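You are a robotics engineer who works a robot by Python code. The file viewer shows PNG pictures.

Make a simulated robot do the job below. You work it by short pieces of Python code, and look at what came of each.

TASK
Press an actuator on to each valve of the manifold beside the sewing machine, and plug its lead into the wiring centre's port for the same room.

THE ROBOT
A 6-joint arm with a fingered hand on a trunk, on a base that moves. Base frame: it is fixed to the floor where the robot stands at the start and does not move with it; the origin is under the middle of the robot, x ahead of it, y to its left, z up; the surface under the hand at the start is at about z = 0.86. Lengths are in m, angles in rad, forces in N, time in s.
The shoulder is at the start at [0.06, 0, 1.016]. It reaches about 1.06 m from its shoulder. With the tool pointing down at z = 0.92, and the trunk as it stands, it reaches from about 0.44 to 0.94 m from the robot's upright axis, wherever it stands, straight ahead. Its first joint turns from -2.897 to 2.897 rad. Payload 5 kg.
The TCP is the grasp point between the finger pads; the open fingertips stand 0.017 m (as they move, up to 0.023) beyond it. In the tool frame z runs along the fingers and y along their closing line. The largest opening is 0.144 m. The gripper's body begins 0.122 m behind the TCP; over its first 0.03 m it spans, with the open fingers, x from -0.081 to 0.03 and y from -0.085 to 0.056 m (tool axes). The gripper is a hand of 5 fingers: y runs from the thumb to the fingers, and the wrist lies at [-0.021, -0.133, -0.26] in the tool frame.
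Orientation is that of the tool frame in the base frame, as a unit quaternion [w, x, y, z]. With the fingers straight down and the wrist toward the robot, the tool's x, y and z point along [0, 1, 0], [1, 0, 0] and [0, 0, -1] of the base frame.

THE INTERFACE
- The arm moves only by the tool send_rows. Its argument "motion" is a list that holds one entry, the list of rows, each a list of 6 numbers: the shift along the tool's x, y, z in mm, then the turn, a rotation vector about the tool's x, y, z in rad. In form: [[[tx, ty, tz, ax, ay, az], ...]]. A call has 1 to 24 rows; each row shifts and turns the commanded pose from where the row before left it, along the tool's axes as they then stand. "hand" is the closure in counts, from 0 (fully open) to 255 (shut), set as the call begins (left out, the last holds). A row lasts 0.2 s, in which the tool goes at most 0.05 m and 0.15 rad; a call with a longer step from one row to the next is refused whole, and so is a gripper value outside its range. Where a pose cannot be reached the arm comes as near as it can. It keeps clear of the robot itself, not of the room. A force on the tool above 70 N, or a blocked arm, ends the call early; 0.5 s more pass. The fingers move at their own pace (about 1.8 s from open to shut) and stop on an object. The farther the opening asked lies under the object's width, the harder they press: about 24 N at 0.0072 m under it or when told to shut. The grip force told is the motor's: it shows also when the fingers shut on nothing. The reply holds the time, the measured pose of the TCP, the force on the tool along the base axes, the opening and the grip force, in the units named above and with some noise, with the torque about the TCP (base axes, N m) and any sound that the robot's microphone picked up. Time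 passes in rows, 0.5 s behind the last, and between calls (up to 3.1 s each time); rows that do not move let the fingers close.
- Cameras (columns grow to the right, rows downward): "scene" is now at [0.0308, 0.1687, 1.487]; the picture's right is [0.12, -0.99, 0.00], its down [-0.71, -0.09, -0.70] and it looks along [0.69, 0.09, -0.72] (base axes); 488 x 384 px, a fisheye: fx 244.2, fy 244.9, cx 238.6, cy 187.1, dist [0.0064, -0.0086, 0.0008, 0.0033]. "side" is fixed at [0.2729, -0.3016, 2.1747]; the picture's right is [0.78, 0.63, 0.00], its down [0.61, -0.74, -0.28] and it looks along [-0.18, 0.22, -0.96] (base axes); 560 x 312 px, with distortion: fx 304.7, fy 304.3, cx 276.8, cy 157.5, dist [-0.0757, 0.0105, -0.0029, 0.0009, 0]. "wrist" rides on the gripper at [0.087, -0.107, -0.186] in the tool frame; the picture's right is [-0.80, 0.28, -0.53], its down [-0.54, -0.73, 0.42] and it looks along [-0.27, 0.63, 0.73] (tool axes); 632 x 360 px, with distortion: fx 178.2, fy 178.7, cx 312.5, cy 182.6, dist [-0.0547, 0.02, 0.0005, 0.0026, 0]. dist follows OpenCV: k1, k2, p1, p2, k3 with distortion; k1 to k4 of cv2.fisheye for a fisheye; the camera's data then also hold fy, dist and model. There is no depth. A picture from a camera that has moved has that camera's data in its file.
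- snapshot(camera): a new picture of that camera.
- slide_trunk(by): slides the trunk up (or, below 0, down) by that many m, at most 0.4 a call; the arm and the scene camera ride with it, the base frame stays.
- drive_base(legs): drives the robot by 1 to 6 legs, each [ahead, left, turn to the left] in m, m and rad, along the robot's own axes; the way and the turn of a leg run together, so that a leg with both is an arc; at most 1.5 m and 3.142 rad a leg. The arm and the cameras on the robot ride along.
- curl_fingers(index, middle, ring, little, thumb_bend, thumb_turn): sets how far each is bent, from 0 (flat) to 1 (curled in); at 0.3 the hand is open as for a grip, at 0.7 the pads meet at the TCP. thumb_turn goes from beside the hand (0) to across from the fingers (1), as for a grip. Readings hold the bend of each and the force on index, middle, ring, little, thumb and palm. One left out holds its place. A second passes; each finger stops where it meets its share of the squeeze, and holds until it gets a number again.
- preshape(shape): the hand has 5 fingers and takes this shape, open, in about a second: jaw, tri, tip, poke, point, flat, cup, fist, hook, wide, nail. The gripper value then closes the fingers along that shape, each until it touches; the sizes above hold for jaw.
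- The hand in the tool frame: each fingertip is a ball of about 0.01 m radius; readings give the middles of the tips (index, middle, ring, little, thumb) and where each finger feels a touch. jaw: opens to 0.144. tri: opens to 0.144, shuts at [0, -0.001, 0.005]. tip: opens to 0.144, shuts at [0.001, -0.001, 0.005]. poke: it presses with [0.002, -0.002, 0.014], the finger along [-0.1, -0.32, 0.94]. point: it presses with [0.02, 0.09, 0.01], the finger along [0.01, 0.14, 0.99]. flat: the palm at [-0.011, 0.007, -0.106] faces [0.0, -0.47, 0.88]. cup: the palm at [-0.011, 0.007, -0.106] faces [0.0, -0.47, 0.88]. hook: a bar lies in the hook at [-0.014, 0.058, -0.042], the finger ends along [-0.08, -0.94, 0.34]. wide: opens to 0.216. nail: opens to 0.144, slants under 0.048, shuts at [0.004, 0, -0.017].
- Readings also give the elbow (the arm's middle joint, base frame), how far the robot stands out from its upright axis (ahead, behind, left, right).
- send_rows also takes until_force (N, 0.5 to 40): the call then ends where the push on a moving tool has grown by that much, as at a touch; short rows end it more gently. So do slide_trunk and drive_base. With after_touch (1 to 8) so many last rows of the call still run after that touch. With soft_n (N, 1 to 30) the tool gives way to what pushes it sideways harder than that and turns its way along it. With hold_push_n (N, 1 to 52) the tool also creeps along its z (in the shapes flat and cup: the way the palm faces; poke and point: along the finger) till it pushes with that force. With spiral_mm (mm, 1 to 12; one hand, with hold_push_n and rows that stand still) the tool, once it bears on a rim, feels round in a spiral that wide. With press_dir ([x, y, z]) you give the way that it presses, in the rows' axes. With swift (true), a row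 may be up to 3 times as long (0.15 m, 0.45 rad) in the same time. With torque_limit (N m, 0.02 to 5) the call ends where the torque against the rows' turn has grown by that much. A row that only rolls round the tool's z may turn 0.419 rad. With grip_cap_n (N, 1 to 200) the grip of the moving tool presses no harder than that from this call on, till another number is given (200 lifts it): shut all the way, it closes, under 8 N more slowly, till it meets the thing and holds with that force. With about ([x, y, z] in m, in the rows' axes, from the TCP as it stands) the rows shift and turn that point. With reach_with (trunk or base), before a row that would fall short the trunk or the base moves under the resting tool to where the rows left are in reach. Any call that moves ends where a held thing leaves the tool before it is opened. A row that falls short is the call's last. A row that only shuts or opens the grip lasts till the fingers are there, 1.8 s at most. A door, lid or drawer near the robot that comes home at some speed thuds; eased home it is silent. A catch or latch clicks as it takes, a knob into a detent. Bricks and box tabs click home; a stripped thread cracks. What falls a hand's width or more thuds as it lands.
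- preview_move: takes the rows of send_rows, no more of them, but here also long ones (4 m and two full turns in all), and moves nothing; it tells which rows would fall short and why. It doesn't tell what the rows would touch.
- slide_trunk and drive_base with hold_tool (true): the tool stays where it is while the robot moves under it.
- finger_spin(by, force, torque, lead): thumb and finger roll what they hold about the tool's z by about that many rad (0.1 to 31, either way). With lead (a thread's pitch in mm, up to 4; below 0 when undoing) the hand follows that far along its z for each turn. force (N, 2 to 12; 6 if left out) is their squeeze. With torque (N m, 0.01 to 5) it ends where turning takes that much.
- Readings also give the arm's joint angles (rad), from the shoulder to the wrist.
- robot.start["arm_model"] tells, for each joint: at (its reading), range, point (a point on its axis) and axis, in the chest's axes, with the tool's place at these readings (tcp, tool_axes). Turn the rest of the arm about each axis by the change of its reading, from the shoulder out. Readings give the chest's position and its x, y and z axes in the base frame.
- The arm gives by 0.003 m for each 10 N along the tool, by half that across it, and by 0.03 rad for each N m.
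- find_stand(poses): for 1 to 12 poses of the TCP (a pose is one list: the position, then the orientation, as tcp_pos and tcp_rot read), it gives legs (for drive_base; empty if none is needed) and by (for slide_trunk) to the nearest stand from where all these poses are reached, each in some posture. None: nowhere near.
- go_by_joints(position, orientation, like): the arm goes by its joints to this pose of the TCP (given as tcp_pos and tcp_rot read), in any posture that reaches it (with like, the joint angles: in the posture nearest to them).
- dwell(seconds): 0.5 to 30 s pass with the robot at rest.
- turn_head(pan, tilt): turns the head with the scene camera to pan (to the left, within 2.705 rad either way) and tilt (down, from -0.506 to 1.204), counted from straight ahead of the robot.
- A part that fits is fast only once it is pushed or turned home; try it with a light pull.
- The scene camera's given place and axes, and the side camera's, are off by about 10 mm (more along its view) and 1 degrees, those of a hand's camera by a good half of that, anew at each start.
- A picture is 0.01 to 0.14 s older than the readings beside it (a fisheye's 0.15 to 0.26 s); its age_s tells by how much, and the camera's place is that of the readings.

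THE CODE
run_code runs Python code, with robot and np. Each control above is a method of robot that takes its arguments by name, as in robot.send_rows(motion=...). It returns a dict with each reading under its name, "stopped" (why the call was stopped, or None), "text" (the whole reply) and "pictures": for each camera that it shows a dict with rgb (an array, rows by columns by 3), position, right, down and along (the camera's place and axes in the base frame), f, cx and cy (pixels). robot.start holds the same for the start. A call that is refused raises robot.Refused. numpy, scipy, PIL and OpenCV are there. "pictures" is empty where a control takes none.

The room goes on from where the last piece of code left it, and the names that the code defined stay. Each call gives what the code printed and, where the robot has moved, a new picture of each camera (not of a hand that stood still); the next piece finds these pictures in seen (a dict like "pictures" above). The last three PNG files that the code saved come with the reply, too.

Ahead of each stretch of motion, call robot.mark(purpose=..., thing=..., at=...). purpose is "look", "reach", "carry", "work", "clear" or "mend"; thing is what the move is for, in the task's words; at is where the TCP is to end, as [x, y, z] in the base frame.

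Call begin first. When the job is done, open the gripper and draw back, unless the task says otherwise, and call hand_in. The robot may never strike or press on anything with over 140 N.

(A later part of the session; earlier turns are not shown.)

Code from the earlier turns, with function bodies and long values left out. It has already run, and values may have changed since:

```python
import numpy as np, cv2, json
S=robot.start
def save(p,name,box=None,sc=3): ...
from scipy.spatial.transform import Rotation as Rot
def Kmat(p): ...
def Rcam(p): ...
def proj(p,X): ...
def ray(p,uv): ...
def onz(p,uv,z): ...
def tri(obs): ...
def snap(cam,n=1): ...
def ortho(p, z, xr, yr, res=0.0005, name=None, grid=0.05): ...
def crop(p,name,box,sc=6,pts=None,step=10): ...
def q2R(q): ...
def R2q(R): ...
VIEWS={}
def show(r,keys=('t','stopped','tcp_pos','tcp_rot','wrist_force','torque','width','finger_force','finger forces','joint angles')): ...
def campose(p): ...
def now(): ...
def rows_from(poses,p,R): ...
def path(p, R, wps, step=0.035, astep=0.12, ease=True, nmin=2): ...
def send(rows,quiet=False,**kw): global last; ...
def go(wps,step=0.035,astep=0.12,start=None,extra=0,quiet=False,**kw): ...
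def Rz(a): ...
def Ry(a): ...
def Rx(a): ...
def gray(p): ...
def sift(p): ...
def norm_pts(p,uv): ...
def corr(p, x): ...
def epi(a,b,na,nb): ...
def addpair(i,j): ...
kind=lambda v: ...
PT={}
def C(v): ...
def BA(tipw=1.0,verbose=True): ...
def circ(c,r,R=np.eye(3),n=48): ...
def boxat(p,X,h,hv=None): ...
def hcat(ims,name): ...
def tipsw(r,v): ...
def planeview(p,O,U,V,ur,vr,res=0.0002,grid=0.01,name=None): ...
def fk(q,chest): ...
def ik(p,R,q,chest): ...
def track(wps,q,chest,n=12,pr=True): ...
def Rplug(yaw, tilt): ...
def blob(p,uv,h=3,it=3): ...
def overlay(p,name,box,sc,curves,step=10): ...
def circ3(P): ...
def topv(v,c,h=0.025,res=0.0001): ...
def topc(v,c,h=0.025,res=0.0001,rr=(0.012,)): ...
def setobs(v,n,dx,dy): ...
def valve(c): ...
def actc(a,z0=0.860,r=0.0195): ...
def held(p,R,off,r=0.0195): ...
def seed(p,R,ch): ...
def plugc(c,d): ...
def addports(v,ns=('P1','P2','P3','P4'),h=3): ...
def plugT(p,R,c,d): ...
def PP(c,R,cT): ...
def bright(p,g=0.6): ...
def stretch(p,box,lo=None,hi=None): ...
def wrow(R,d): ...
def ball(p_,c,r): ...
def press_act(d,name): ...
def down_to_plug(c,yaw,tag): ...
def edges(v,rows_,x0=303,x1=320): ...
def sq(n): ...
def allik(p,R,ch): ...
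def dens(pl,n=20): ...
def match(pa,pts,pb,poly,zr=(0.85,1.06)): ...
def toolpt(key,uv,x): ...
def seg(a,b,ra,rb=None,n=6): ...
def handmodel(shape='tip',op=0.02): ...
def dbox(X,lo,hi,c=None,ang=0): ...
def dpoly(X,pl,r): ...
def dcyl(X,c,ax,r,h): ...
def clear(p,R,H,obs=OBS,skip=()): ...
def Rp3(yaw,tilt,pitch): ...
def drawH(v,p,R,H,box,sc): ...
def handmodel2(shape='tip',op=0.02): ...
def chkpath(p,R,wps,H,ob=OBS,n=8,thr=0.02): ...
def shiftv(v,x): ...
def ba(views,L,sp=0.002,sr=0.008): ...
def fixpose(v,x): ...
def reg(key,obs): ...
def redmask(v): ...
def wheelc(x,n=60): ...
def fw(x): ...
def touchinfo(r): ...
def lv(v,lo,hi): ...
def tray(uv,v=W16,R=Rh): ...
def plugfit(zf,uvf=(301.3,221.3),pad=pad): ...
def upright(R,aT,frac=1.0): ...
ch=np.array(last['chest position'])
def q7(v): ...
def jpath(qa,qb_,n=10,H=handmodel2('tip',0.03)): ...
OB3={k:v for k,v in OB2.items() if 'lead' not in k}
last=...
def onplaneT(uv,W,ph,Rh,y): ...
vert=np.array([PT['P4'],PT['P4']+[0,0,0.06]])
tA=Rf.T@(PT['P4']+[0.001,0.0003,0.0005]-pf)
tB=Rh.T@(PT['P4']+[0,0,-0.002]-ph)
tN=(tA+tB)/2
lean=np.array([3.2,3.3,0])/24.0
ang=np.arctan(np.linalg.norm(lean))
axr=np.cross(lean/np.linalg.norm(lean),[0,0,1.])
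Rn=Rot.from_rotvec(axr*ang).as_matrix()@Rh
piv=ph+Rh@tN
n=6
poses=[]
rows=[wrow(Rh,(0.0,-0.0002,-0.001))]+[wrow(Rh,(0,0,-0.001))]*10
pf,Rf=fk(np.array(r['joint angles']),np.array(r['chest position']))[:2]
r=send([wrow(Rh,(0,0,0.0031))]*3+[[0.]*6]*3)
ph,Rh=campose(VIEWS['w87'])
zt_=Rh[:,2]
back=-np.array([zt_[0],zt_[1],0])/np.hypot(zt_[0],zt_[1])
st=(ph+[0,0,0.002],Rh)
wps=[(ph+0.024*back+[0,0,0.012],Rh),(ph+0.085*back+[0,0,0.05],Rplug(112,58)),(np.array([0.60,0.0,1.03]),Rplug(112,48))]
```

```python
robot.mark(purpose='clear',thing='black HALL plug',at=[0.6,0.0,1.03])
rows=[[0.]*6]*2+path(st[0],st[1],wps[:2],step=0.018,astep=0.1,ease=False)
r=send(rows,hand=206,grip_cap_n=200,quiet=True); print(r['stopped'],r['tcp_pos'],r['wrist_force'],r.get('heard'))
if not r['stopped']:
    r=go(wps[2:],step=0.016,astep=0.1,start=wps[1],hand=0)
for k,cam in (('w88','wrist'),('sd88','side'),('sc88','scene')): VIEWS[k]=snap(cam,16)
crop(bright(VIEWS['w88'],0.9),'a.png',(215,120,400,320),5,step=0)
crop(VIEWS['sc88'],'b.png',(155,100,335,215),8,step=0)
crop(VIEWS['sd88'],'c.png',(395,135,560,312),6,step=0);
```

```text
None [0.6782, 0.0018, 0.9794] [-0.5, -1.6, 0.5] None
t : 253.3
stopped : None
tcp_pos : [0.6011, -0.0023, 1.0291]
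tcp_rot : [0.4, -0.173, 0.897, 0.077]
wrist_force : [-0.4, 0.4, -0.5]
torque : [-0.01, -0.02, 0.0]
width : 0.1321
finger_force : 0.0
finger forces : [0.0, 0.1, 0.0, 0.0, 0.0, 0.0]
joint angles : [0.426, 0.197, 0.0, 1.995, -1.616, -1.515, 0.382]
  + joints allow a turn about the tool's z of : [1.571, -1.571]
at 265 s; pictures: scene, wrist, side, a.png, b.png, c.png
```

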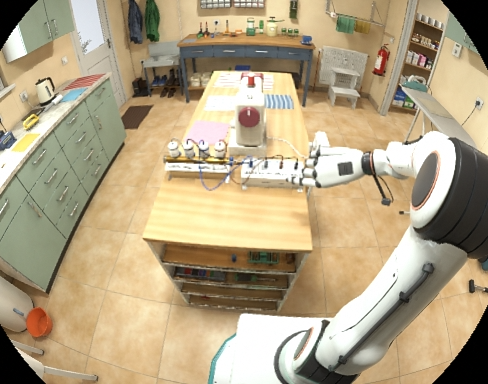

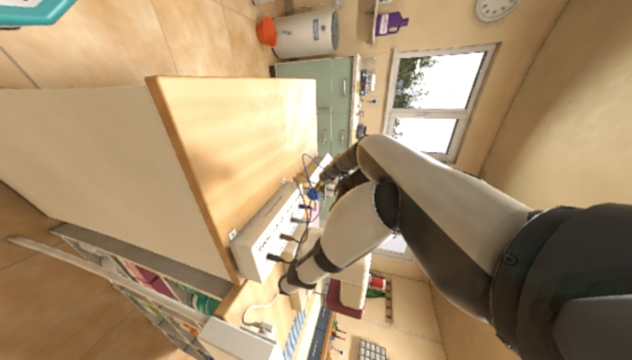

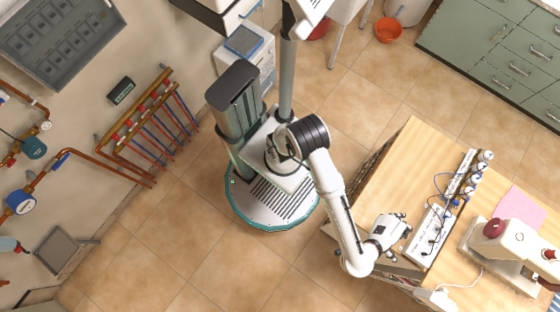

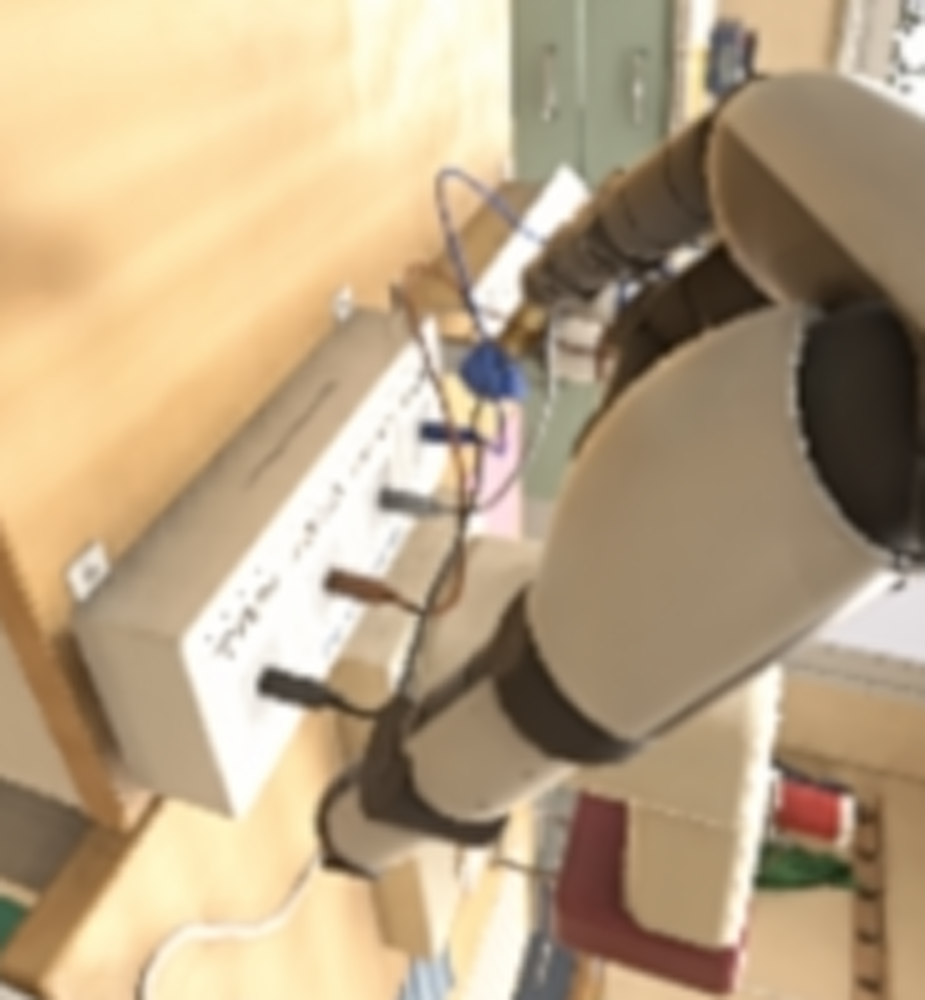

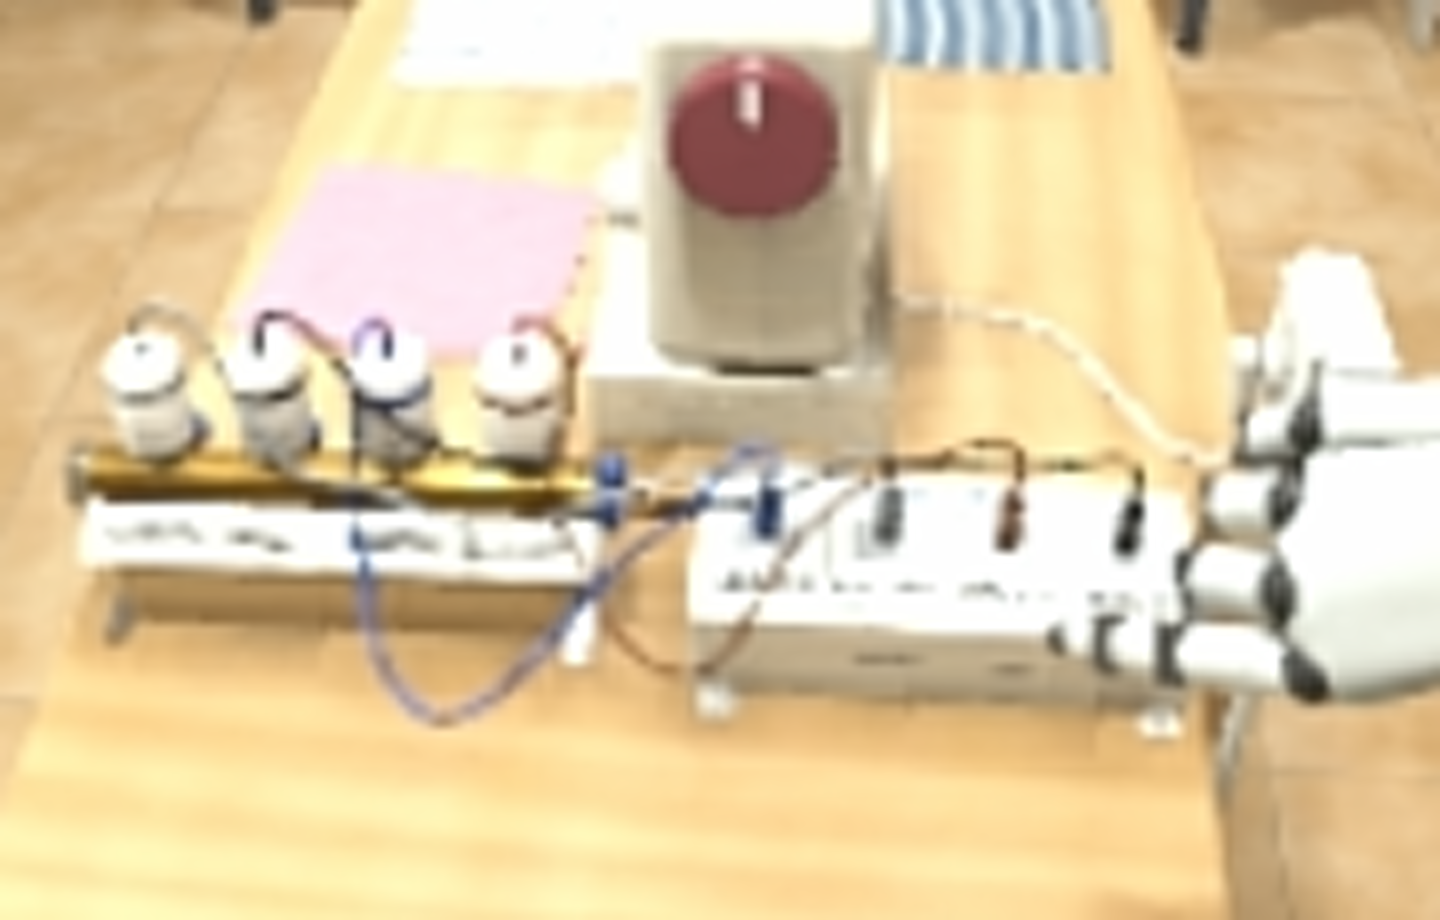

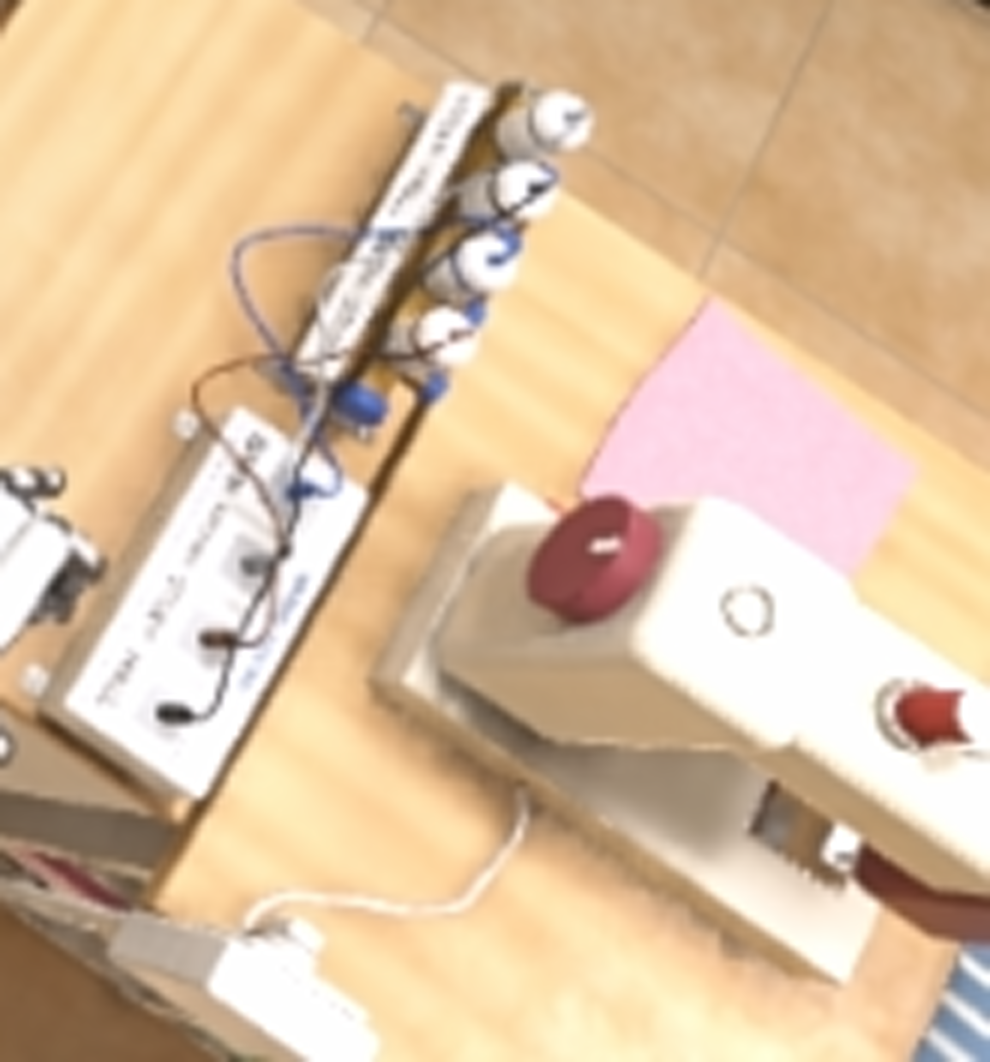

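```python
W=C('w88'); cs=[]
for k in ('P1','P2','P3','P4'): cs+=plugc(PT[k]+[0,0,0.0145],(0,0,-1))[:2]
a=overlay(bright(W,0.9),None,(255,195,320,270),10,cs,step=0)
sc=C('sc88'); cs=[]
for k in ('V1','V2','V3','V4'): cs.append(circ(np.array([PT[k][0],PT[k][1],1.012]),0.02,np.eye(3)))
b=overlay(sc,None,(160,130,240,175),11,cs,step=0); hcat([a,b],'a.png')
s0=S['pictures']['side']; hcat([crop(s0,None,(330,110,560,312),4,step=0),crop(VIEWS['sd88'],None,(330,110,560,312),4,step=0)],'b.png')
hcat([crop(VIEWS[k],None,(160,130,240,175),10,step=0) for k in ('sc44','sc88')],'c.png')
```

```text
at 265 s; pictures: a.png, b.png, c.png
```

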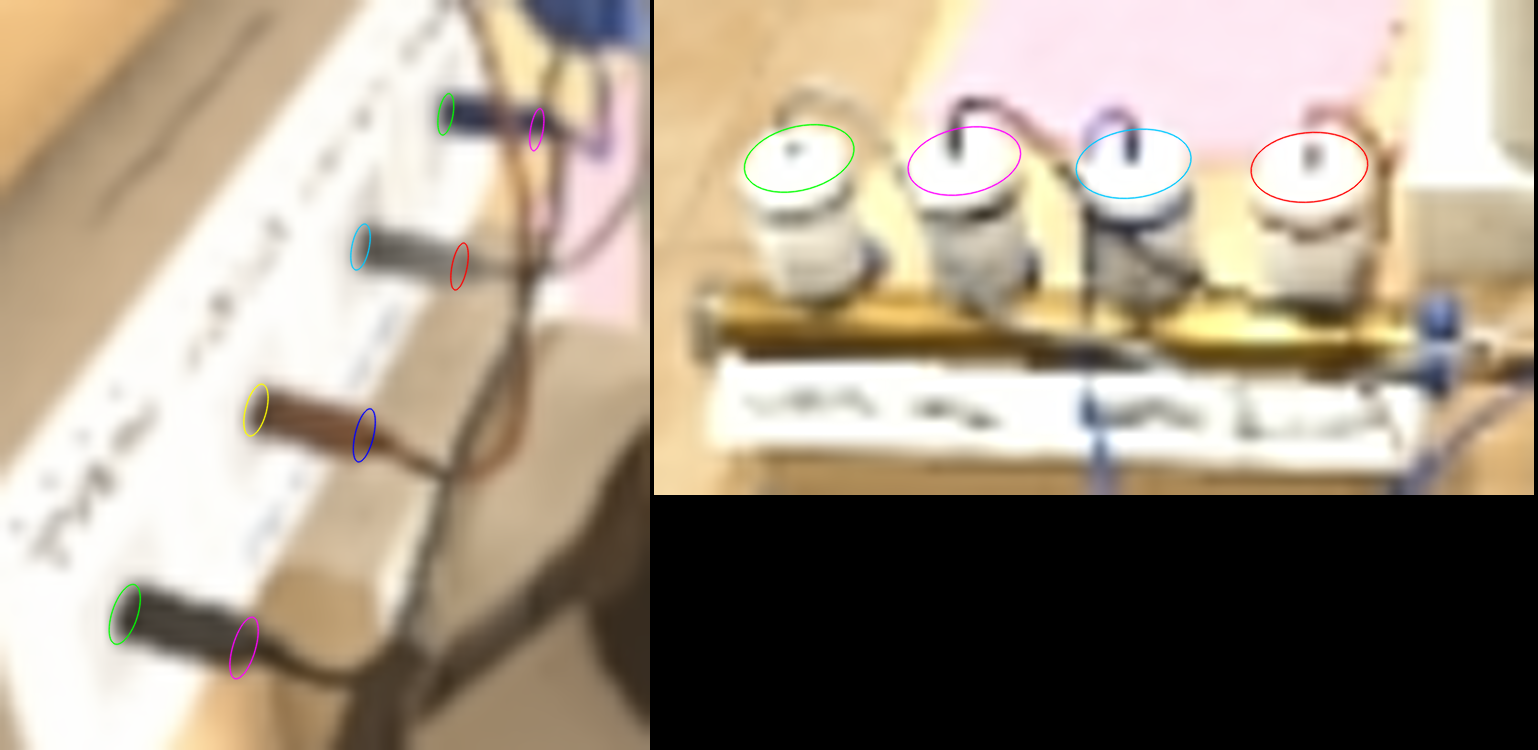

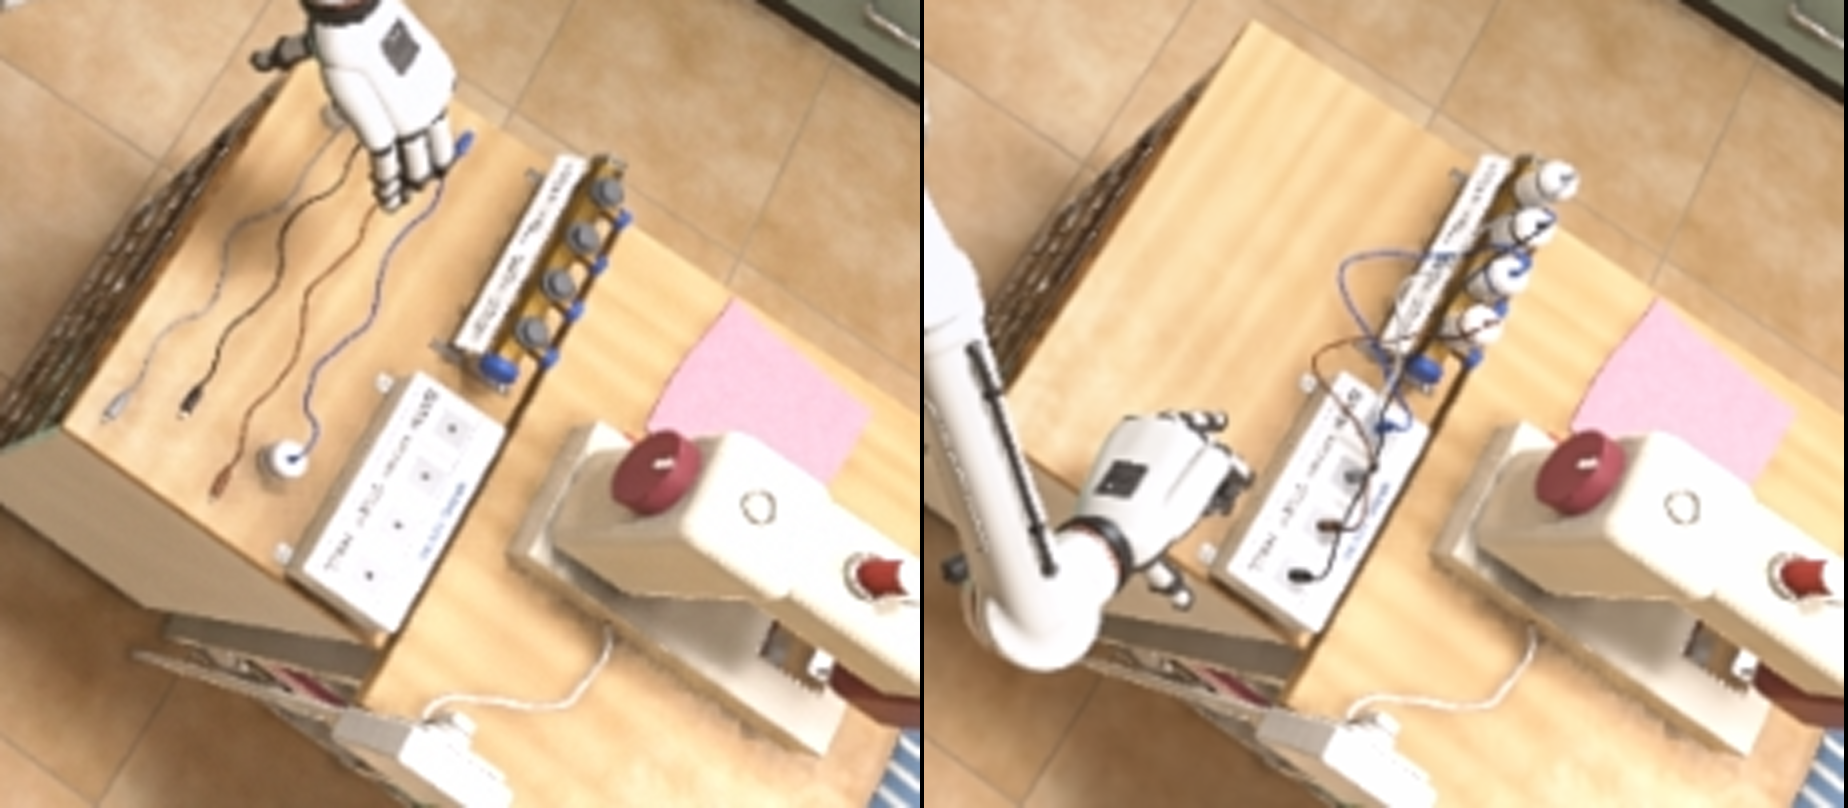

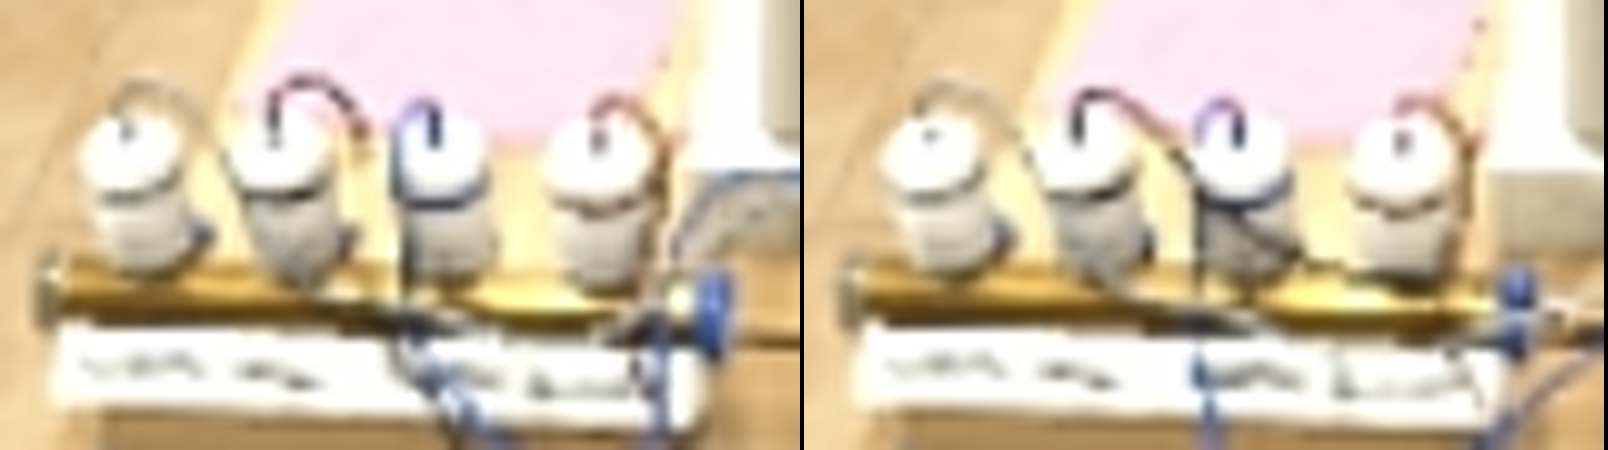

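Request:
hand_in()

```text
Handed in.
```

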